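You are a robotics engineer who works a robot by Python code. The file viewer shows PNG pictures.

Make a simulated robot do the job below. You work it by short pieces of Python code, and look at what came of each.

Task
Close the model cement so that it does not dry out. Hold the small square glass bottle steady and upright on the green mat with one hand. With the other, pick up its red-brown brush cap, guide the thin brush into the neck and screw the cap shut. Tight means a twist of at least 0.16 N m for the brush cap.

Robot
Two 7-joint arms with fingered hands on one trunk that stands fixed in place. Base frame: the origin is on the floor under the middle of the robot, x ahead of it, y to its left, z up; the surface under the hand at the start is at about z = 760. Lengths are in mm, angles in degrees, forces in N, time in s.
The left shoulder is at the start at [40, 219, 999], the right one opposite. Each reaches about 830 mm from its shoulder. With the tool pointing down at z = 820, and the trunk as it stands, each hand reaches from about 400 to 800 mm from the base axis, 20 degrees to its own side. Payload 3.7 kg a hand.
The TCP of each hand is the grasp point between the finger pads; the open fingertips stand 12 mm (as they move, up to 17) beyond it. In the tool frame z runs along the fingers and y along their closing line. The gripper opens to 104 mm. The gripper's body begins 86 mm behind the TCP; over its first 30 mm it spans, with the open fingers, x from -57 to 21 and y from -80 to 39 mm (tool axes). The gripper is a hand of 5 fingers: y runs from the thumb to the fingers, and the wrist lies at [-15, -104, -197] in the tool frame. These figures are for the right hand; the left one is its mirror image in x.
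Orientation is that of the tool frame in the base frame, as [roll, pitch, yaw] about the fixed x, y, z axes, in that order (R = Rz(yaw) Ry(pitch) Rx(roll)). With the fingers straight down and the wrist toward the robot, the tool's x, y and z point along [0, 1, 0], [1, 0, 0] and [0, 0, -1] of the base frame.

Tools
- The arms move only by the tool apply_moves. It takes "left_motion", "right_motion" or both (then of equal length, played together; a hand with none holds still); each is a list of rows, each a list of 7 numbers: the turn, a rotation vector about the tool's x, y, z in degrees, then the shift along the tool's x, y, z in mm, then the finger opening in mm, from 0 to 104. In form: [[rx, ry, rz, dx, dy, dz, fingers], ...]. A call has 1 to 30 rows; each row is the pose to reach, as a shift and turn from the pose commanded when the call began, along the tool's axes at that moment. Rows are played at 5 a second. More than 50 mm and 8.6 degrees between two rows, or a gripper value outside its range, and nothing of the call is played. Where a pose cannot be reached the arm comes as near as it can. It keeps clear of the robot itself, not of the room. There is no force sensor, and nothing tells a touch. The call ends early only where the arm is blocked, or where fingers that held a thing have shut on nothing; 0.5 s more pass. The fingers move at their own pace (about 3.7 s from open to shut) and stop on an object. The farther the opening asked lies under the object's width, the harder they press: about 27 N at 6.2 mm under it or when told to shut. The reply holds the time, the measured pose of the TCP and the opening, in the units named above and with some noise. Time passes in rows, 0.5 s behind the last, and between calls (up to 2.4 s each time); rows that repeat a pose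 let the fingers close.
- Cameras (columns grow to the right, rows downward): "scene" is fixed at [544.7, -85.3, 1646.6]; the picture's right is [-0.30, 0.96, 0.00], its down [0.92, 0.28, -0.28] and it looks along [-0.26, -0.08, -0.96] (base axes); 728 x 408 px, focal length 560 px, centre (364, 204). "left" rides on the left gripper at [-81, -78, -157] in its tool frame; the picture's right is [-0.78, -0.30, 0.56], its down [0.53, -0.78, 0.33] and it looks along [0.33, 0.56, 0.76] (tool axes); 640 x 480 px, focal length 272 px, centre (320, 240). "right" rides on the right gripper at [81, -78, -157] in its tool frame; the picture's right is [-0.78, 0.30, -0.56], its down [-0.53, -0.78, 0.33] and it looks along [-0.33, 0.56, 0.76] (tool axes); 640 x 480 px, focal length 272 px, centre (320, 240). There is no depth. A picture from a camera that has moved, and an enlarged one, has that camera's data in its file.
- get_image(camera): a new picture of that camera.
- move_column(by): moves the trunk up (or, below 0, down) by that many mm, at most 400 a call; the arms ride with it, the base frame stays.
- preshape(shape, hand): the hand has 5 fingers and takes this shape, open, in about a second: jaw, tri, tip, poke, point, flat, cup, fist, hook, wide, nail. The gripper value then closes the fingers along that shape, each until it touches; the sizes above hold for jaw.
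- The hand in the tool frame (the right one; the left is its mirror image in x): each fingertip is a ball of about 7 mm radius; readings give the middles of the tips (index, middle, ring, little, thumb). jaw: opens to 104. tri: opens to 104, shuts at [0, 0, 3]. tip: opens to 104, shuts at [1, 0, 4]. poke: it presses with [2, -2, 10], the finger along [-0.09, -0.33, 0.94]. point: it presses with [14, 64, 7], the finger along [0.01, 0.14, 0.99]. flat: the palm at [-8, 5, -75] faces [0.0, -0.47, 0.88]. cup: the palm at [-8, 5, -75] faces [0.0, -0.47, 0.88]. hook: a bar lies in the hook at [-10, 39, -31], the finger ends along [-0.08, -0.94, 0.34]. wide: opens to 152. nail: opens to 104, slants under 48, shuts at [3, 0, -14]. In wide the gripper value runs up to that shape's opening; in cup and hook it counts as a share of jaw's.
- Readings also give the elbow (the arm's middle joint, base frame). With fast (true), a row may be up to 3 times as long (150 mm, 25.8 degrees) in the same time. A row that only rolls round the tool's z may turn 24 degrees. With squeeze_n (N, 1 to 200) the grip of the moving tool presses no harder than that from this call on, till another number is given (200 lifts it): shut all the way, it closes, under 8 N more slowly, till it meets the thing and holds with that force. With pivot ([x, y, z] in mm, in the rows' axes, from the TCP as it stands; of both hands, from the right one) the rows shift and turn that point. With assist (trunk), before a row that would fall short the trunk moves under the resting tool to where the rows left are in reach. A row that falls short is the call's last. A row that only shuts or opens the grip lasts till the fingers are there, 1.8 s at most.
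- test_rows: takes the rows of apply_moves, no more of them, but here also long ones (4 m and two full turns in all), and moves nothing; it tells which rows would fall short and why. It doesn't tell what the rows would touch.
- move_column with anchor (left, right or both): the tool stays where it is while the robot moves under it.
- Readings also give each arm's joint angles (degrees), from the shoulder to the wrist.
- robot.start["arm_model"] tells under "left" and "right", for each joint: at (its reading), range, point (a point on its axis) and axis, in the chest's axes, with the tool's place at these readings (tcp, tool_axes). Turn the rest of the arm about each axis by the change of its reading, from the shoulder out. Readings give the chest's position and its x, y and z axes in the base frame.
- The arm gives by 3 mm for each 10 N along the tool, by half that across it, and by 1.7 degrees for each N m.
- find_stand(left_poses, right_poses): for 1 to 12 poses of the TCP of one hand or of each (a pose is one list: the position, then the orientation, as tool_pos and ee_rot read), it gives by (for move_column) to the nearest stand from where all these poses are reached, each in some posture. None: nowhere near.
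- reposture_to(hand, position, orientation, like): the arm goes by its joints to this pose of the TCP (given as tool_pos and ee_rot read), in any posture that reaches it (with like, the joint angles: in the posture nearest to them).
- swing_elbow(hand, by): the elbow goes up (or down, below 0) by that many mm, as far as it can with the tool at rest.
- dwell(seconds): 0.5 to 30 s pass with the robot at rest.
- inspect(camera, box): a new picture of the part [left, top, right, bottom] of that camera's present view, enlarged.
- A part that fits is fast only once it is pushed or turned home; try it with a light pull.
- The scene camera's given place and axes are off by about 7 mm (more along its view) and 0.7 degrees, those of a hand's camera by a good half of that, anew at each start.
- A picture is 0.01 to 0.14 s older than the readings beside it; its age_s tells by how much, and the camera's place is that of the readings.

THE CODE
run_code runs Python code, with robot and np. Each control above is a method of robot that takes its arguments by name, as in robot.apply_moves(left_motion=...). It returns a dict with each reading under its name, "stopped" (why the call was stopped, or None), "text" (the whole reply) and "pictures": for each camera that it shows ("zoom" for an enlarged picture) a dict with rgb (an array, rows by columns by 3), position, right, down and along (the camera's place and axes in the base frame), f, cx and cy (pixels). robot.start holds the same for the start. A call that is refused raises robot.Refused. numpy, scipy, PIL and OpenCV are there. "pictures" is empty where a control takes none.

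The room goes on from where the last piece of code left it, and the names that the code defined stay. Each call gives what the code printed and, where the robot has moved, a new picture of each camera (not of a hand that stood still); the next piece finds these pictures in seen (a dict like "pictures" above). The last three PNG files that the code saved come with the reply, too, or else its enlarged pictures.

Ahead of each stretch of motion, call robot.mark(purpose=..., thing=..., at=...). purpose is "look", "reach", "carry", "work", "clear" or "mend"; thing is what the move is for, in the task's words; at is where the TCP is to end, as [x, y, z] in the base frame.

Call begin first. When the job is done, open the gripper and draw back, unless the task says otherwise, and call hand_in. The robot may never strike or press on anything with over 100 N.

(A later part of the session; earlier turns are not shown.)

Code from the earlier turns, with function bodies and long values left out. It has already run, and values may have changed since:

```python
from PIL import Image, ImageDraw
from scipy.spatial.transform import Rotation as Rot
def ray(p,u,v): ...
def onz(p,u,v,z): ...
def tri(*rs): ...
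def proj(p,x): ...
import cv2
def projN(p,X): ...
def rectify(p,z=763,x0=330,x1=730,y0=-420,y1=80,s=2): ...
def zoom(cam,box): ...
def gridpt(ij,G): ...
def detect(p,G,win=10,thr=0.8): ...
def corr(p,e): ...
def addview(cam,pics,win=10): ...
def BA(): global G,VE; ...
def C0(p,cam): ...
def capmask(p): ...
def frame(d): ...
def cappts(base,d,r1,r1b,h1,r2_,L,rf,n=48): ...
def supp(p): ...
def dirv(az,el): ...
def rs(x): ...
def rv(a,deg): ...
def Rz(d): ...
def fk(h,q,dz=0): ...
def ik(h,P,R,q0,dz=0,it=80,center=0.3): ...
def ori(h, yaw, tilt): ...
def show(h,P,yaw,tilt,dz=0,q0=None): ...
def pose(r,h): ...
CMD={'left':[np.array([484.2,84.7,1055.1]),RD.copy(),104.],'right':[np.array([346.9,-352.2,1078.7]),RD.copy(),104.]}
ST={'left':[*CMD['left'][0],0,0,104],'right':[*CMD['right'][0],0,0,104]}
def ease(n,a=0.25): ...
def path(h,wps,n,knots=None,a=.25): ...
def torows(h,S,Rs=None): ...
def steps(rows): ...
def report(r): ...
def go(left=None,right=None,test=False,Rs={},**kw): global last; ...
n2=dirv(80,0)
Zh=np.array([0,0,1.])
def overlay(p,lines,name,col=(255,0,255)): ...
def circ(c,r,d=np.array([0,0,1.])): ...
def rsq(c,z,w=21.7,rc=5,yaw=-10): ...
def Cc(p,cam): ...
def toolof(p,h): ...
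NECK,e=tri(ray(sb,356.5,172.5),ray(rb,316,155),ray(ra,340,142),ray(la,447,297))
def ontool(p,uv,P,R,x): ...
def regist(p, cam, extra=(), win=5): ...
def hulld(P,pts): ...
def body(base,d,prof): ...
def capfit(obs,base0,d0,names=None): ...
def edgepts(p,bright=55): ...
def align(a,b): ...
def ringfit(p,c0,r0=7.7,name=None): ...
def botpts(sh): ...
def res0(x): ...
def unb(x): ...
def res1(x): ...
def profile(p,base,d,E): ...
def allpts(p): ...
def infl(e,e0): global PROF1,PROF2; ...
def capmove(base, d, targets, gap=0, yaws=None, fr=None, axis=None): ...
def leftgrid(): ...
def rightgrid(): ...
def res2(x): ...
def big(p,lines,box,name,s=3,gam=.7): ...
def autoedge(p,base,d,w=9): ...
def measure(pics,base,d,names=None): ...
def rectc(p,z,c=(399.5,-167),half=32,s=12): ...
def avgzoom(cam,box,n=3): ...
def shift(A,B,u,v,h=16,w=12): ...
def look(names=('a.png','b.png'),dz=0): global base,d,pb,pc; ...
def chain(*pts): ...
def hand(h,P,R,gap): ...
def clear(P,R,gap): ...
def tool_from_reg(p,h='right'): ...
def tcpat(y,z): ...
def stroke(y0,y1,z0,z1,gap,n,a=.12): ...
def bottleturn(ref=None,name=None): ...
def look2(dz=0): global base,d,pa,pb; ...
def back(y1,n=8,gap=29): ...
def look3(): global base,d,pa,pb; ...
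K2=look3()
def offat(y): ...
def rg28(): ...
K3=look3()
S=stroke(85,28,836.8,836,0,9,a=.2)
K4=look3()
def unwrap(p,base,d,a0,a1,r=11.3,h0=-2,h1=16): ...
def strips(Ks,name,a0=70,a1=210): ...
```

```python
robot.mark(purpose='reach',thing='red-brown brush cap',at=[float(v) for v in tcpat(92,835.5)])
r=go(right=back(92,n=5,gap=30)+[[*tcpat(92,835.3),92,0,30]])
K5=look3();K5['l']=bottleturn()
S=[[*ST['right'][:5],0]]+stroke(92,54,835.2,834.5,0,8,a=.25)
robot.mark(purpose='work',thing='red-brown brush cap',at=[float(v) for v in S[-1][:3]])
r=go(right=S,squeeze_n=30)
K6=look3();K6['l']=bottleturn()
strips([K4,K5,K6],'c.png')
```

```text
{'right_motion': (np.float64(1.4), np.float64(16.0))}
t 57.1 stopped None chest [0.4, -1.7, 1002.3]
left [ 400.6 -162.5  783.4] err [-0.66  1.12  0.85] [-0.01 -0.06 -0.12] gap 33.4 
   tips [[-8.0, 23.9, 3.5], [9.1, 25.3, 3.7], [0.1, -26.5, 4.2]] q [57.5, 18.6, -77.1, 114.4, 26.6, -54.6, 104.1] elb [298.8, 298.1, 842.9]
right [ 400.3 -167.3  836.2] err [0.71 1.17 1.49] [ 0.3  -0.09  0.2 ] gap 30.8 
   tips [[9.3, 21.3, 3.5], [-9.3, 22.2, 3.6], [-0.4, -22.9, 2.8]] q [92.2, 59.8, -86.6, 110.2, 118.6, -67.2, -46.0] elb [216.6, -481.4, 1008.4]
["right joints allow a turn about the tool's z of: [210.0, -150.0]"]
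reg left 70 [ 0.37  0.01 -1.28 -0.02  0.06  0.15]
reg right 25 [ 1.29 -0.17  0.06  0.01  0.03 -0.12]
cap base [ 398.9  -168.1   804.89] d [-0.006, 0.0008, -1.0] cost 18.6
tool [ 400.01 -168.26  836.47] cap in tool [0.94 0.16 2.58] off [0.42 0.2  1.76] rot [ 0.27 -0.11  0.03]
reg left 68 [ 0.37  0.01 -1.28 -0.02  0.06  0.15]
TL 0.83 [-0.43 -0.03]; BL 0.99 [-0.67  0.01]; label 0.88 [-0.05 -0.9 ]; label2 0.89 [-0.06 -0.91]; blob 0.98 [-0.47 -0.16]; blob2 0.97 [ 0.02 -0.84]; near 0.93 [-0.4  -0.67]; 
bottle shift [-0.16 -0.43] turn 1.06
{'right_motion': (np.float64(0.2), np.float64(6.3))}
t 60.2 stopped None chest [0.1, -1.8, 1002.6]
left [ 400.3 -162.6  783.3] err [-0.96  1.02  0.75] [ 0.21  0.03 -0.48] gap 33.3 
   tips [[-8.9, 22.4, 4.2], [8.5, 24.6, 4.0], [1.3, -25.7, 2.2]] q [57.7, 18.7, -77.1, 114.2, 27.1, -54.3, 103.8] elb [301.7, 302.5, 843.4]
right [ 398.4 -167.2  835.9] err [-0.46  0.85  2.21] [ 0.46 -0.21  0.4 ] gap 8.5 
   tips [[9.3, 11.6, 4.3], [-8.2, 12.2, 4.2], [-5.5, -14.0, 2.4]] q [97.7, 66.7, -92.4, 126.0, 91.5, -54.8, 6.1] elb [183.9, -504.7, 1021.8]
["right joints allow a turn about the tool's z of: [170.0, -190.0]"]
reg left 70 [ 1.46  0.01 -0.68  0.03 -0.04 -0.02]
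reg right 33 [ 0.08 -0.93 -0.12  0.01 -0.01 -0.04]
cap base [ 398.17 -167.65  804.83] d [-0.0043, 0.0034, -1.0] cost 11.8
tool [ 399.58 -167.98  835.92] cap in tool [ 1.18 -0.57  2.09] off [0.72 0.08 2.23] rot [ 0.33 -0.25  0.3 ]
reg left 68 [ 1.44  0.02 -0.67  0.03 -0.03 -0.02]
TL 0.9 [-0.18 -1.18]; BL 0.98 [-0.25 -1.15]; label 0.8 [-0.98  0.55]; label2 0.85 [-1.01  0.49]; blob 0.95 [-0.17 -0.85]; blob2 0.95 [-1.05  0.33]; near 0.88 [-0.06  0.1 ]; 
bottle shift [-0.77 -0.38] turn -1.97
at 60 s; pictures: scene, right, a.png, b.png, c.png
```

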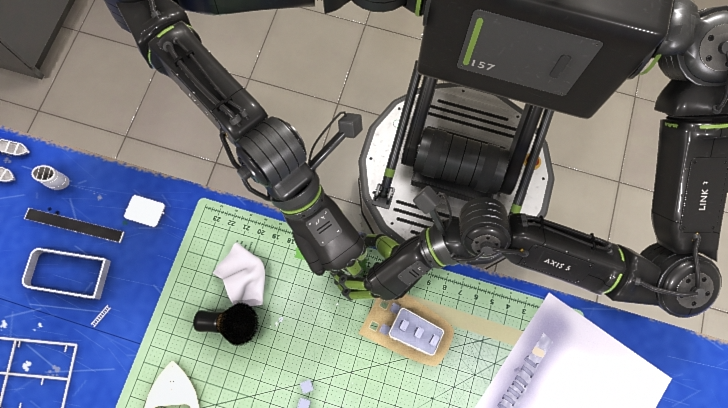

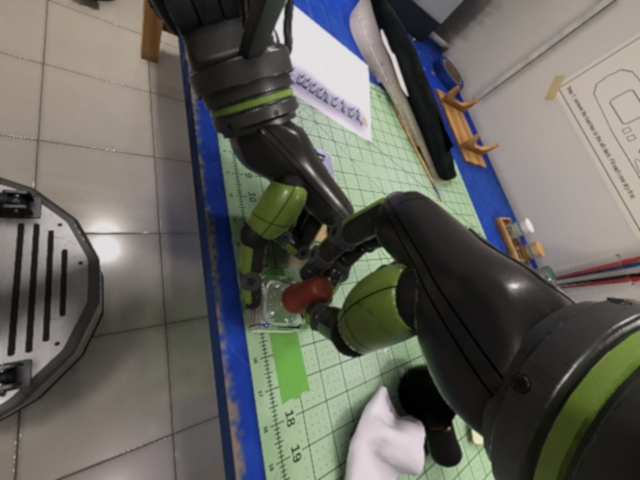

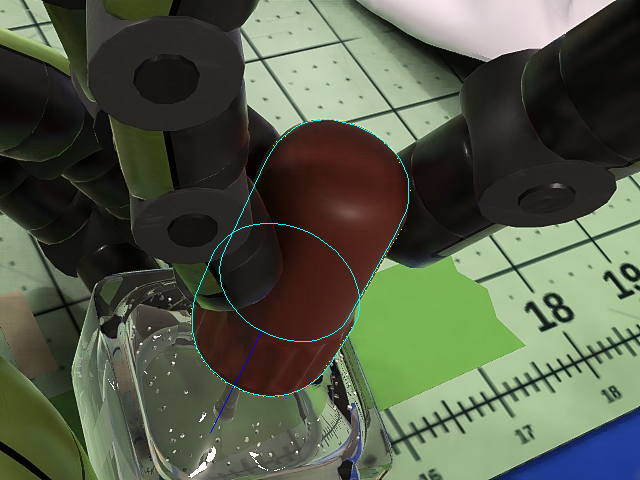

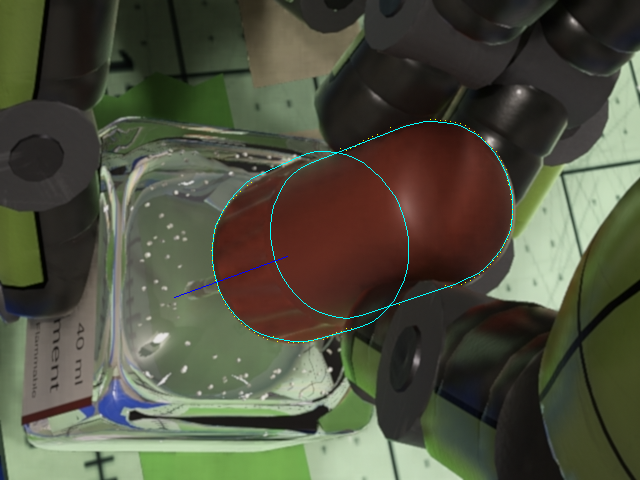

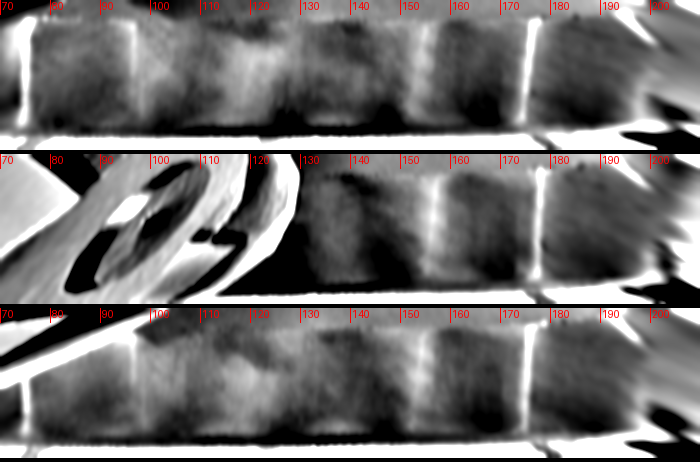

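```python
S=stroke(54,43,834.5,834.3,0,3,a=.2)
robot.mark(purpose='work',thing='red-brown brush cap',at=[float(v) for v in S[-1][:3]])
r=go(right=S)
K7=look3();K7['l']=bottleturn()
strips([K4,K5,K6,K7],'c.png')
```

```text
{'right_motion': (np.float64(0.2), np.float64(4.6))}
t 61.4 stopped None chest [-0.0, -1.8, 1002.5]
left [ 399.1 -162.5  784.6] err [-2.16  1.12  2.05] [ 0.17 -0.16 -0.55] gap 33.4 
   tips [[-8.9, 22.4, 4.2], [8.5, 24.6, 4.0], [2.5, -26.0, 3.0]] q [57.8, 18.7, -77.1, 114.3, 27.3, -54.1, 103.7] elb [301.9, 304.3, 844.0]
right [ 398.3 -167.4  835.2] err [-0.37  0.49  1.77] [ 0.13 -0.29  0.4 ] gap 10.8 
   tips [[6.2, 12.1, 4.6], [-9.7, 7.8, 1.7], [-2.6, -13.8, 1.7]] q [98.3, 66.7, -92.5, 130.2, 81.3, -57.1, 24.1] elb [180.3, -498.9, 1021.1]
["right joints allow a turn about the tool's z of: [160.0, -200.0]"]
reg left 66 [ 0.58  0.36 -0.36 -0.01 -0.01  0.1 ]
reg right 42 [ 1.71 -0.31  0.04 -0.01 -0.17 -0.  ]
cap base [ 396.62 -167.31  805.31] d [0.01, -0.0142, -0.9998] cost 11.2
tool [ 398.66 -168.45  836.19] cap in tool [ 2.73 -0.65  1.88] off [-0.01 -0.56  2.76] rot [ 0.09 -0.29  0.3 ]
reg left 63 [ 0.56  0.36 -0.35 -0.01 -0.01  0.1 ]
TL 0.85 [-0.58 -1.91]; BL 0.98 [-0.12 -2.07]; label 0.74 [-2.2   1.28]; label2 0.84 [-2.06  1.12]; blob 0.9 [-0.59 -1.31]; blob2 0.94 [-2.4   0.95]; near 0.74 [-0.76  0.32]; 
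bottle shift [-1.71 -0.49] turn -3.76
at 61 s; pictures: scene, right, a.png, b.png, c.png
```

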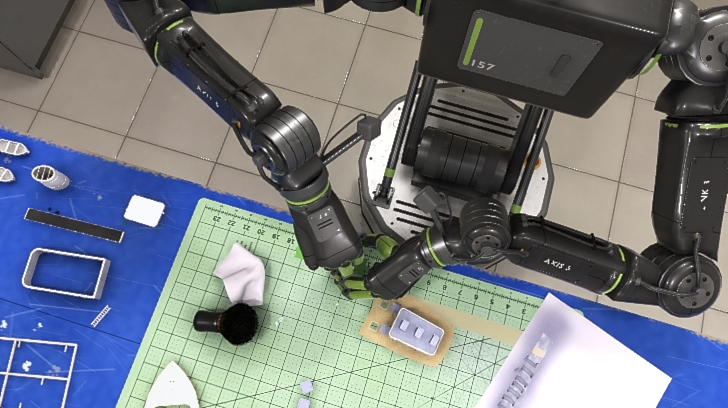

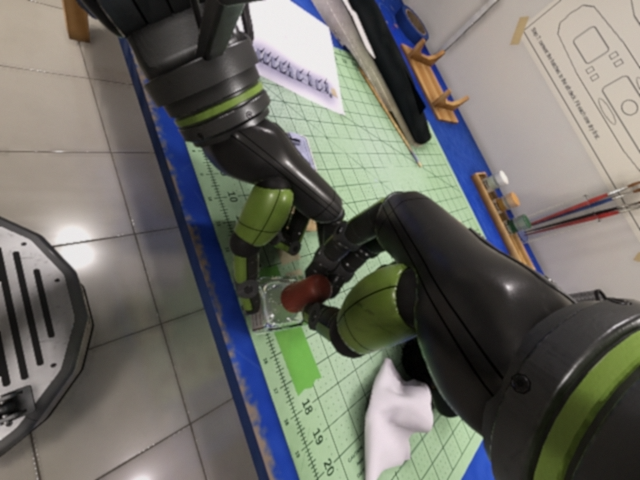

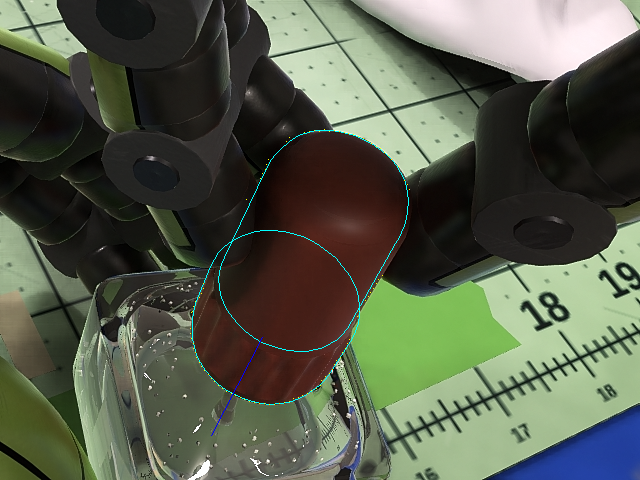

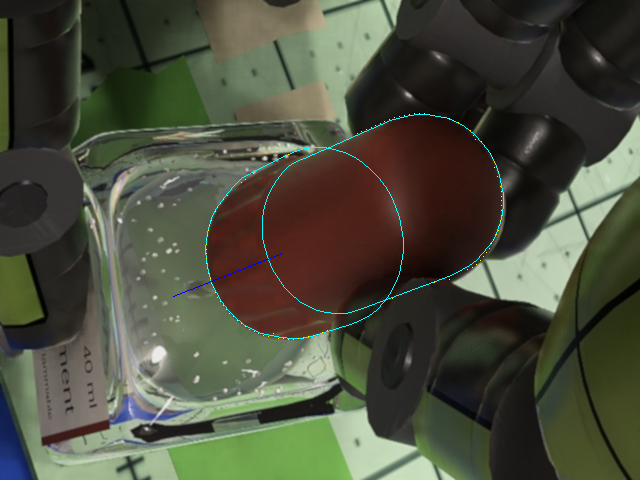

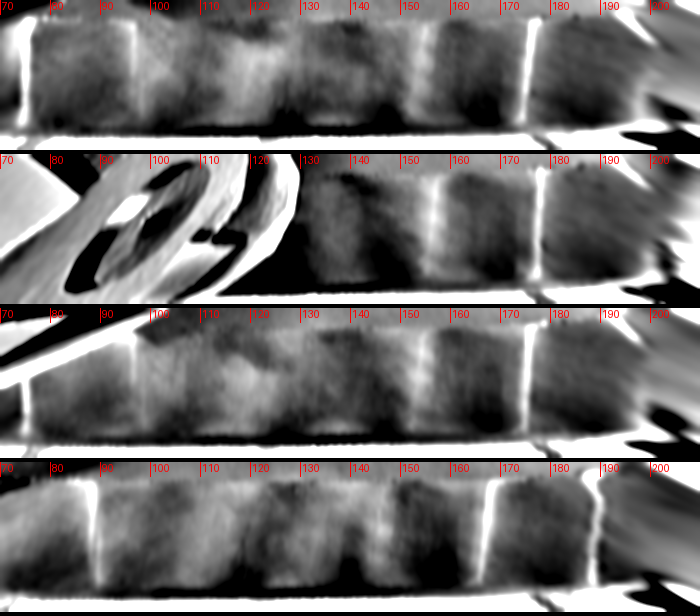

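```python
for n,K in (('K2 free',K2),('K3 free',K3),('K4',K4),('K5 released',K5),('K6',K6),('K7',K7)):
    P,R=tool_from_reg(K['l'],'left');print(n,P,np.degrees(Rot.from_matrix(R@CMD['left'][1].T).as_rotvec()))
```

```text
K2 free [ 399.75 -162.15  784.02] [ 0.26 -0.06 -0.21]
K3 free [ 399.84 -162.26  783.84] [ 0.28 -0.01 -0.17]
K4 [ 399.77 -162.48  783.94] [ 0.33 -0.03 -0.5 ]
K5 released [ 399.58 -162.43  783.88] [ 0.25 -0.16 -0.19]
K6 [ 399.21 -162.51  783.85] [ 0.3  -0.03 -0.47]
K7 [ 398.74 -162.69  784.56] [ 0.26 -0.12 -0.69]
at 61 s; pictures: none, as the robot has not moved
```

```python
s=list(ST['right']);ST['right'][5]=40;P=np.array(s[:3])
endR=P+[10,-70,115]
robot.mark(purpose='clear',thing='red-brown brush cap',at=[float(v) for v in endR])
S=np.r_[[[*s[:5],40]],path('right',[[*(P+[0,-1,35]),43,0,46],[*endR,43,0,70]],9,knots=[.35])]
r=go(right=S)
s=list(ST['left']);ST['left'][5]=64;P=np.array(s[:3])
endL=P+n2*110+Zh*115
robot.mark(purpose='clear',thing='small square glass bottle',at=[float(v) for v in endL])
S=np.r_[[[*s[:5],64]],path('left',[[*endL,-10,48,76]],9,a=.3)]
r=go(left=S)
fs=zoom('scene',[315,230,375,282]);fl=zoom('left',[320,250,480,370]);fr_=zoom('right',[100,190,300,340])
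```

```text
{'right_motion': (np.float64(28.1), np.float64(0.0))}
t 65.4 stopped None chest [1.5, -1.3, 1001.4]
left [ 400.4 -162.8  783.8] err [-0.86  0.82  1.25] [ 0.21  0.03 -0.08] gap 32.7 
   tips [[-8.9, 22.4, 4.2], [8.5, 24.6, 4.0], [-0.4, -25.7, 2.9]] q [57.4, 18.7, -77.1, 114.3, 26.6, -54.5, 104.1] elb [300.8, 303.2, 840.9]
right [ 407.5 -235.1  949.7] err [-1.17  2.79  1.27] [ 0.07 -0.07  0.1 ] gap 66.7 
   tips [[9.8, 41.6, 4.2], [-8.7, 42.2, 4.3], [0.4, -42.0, 2.4]] q [109.9, 71.8, -83.3, 118.5, 103.8, -72.3, 7.0] elb [148.9, -512.9, 1045.8]
["right joints allow a turn about the tool's z of: [180.0, -170.0]"]
{'left_motion': (np.float64(25.3), np.float64(0.3))}
t 68.6 stopped None chest [0.2, -1.7, 1003.1]
left [419.1 -53.6 899.5] err [-1.26  1.69  1.95] [-0.14  0.36  0.13] gap 77.2 
   tips [[-9.3, 43.2, 4.0], [8.8, 45.2, 3.8], [-1.0, -46.3, 2.9]] q [73.0, 36.9, -67.2, 124.6, 55.7, -57.5, 96.0] elb [295.5, 397.0, 933.0]
right [ 407.5 -235.1  949.6] err [-1.17  2.79  1.17] [ 0.07 -0.07  0.1 ] gap 66.7 
   tips [[9.8, 41.6, 4.2], [-8.7, 42.2, 4.3], [0.4, -42.0, 2.4]] q [109.9, 71.9, -83.2, 118.4, 103.9, -72.4, 6.9] elb [150.8, -511.2, 1046.2]
["left joints allow a turn about the tool's z of: [40.0, -150.0]"]
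at 69 s; pictures: scene, right, left, 254_zoom.png, 255_zoom.png, 256_zoom.png
```

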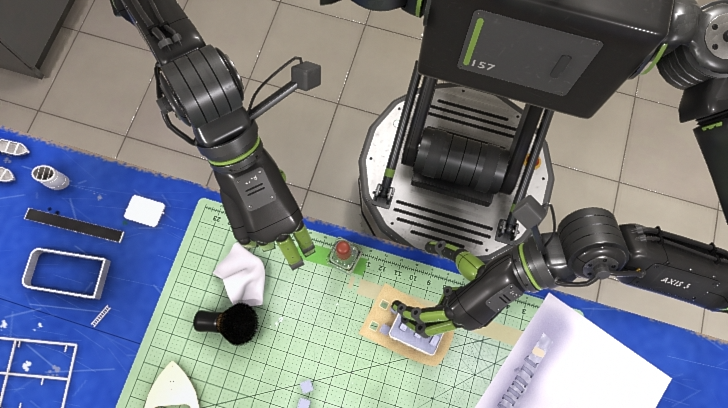

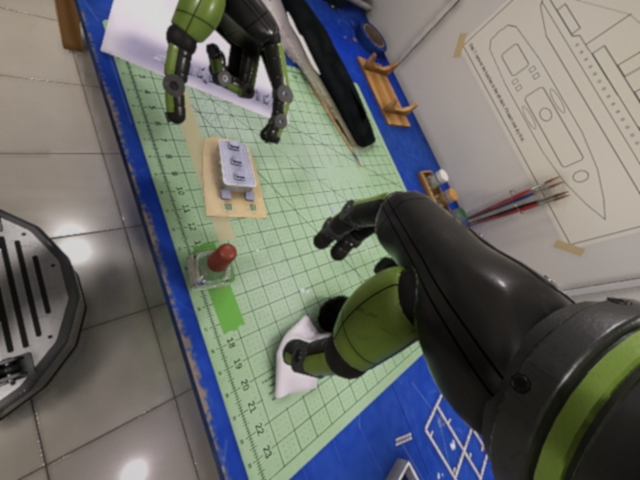

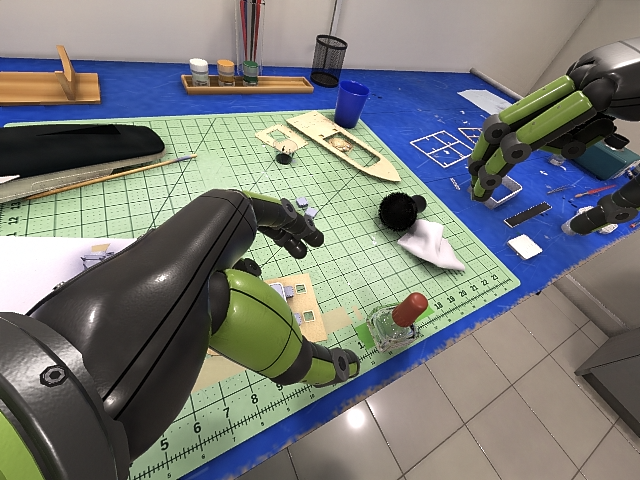

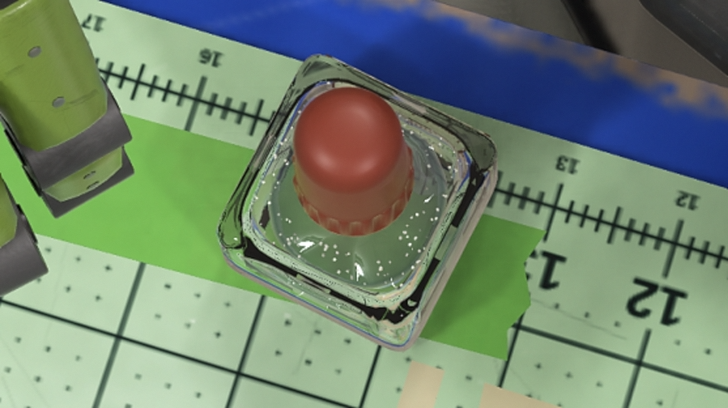

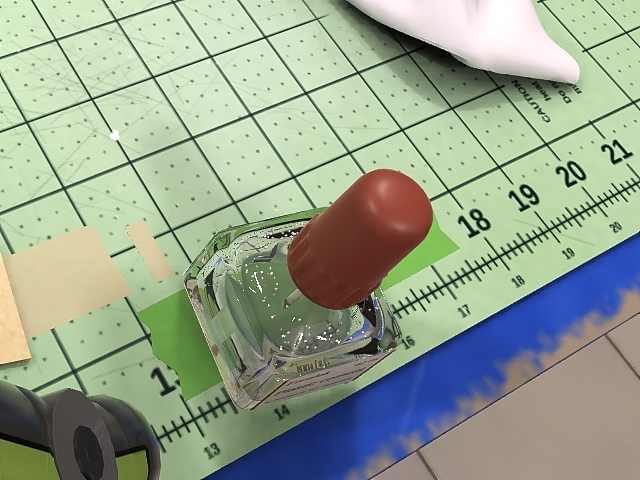

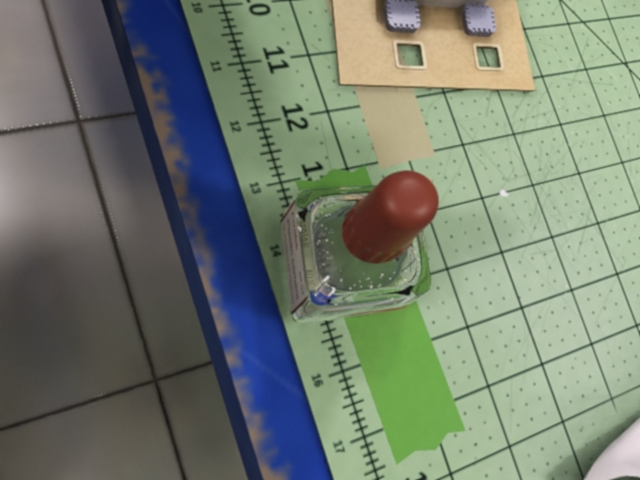

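```python
bf,df=measure([Cc(fs,'scene'),regist(fl,'left'),regist(fr_,'right')],np.array([398.3,-168,804.7]),-Zh)
print('lean deg',np.degrees(np.arccos(-df[2])),'moved',bf[:2]-NECK[:2])
```

```text
reg left 23 [-0.45 -0.1  -0.63  0.11 -0.1   0.03]
reg right 28 [ 0.34 -0.36  0.66  0.05  0.01  0.02]
cap base [ 398.57 -167.96  804.68] d [0.0026, 0.0032, -1.0] cost 35.1
lean deg 0.2380655593033921 moved [-0.63 -0.94]
at 69 s; pictures: none, as the robot has not moved
```

Request:
hand_in()

```text
Handed in.
```

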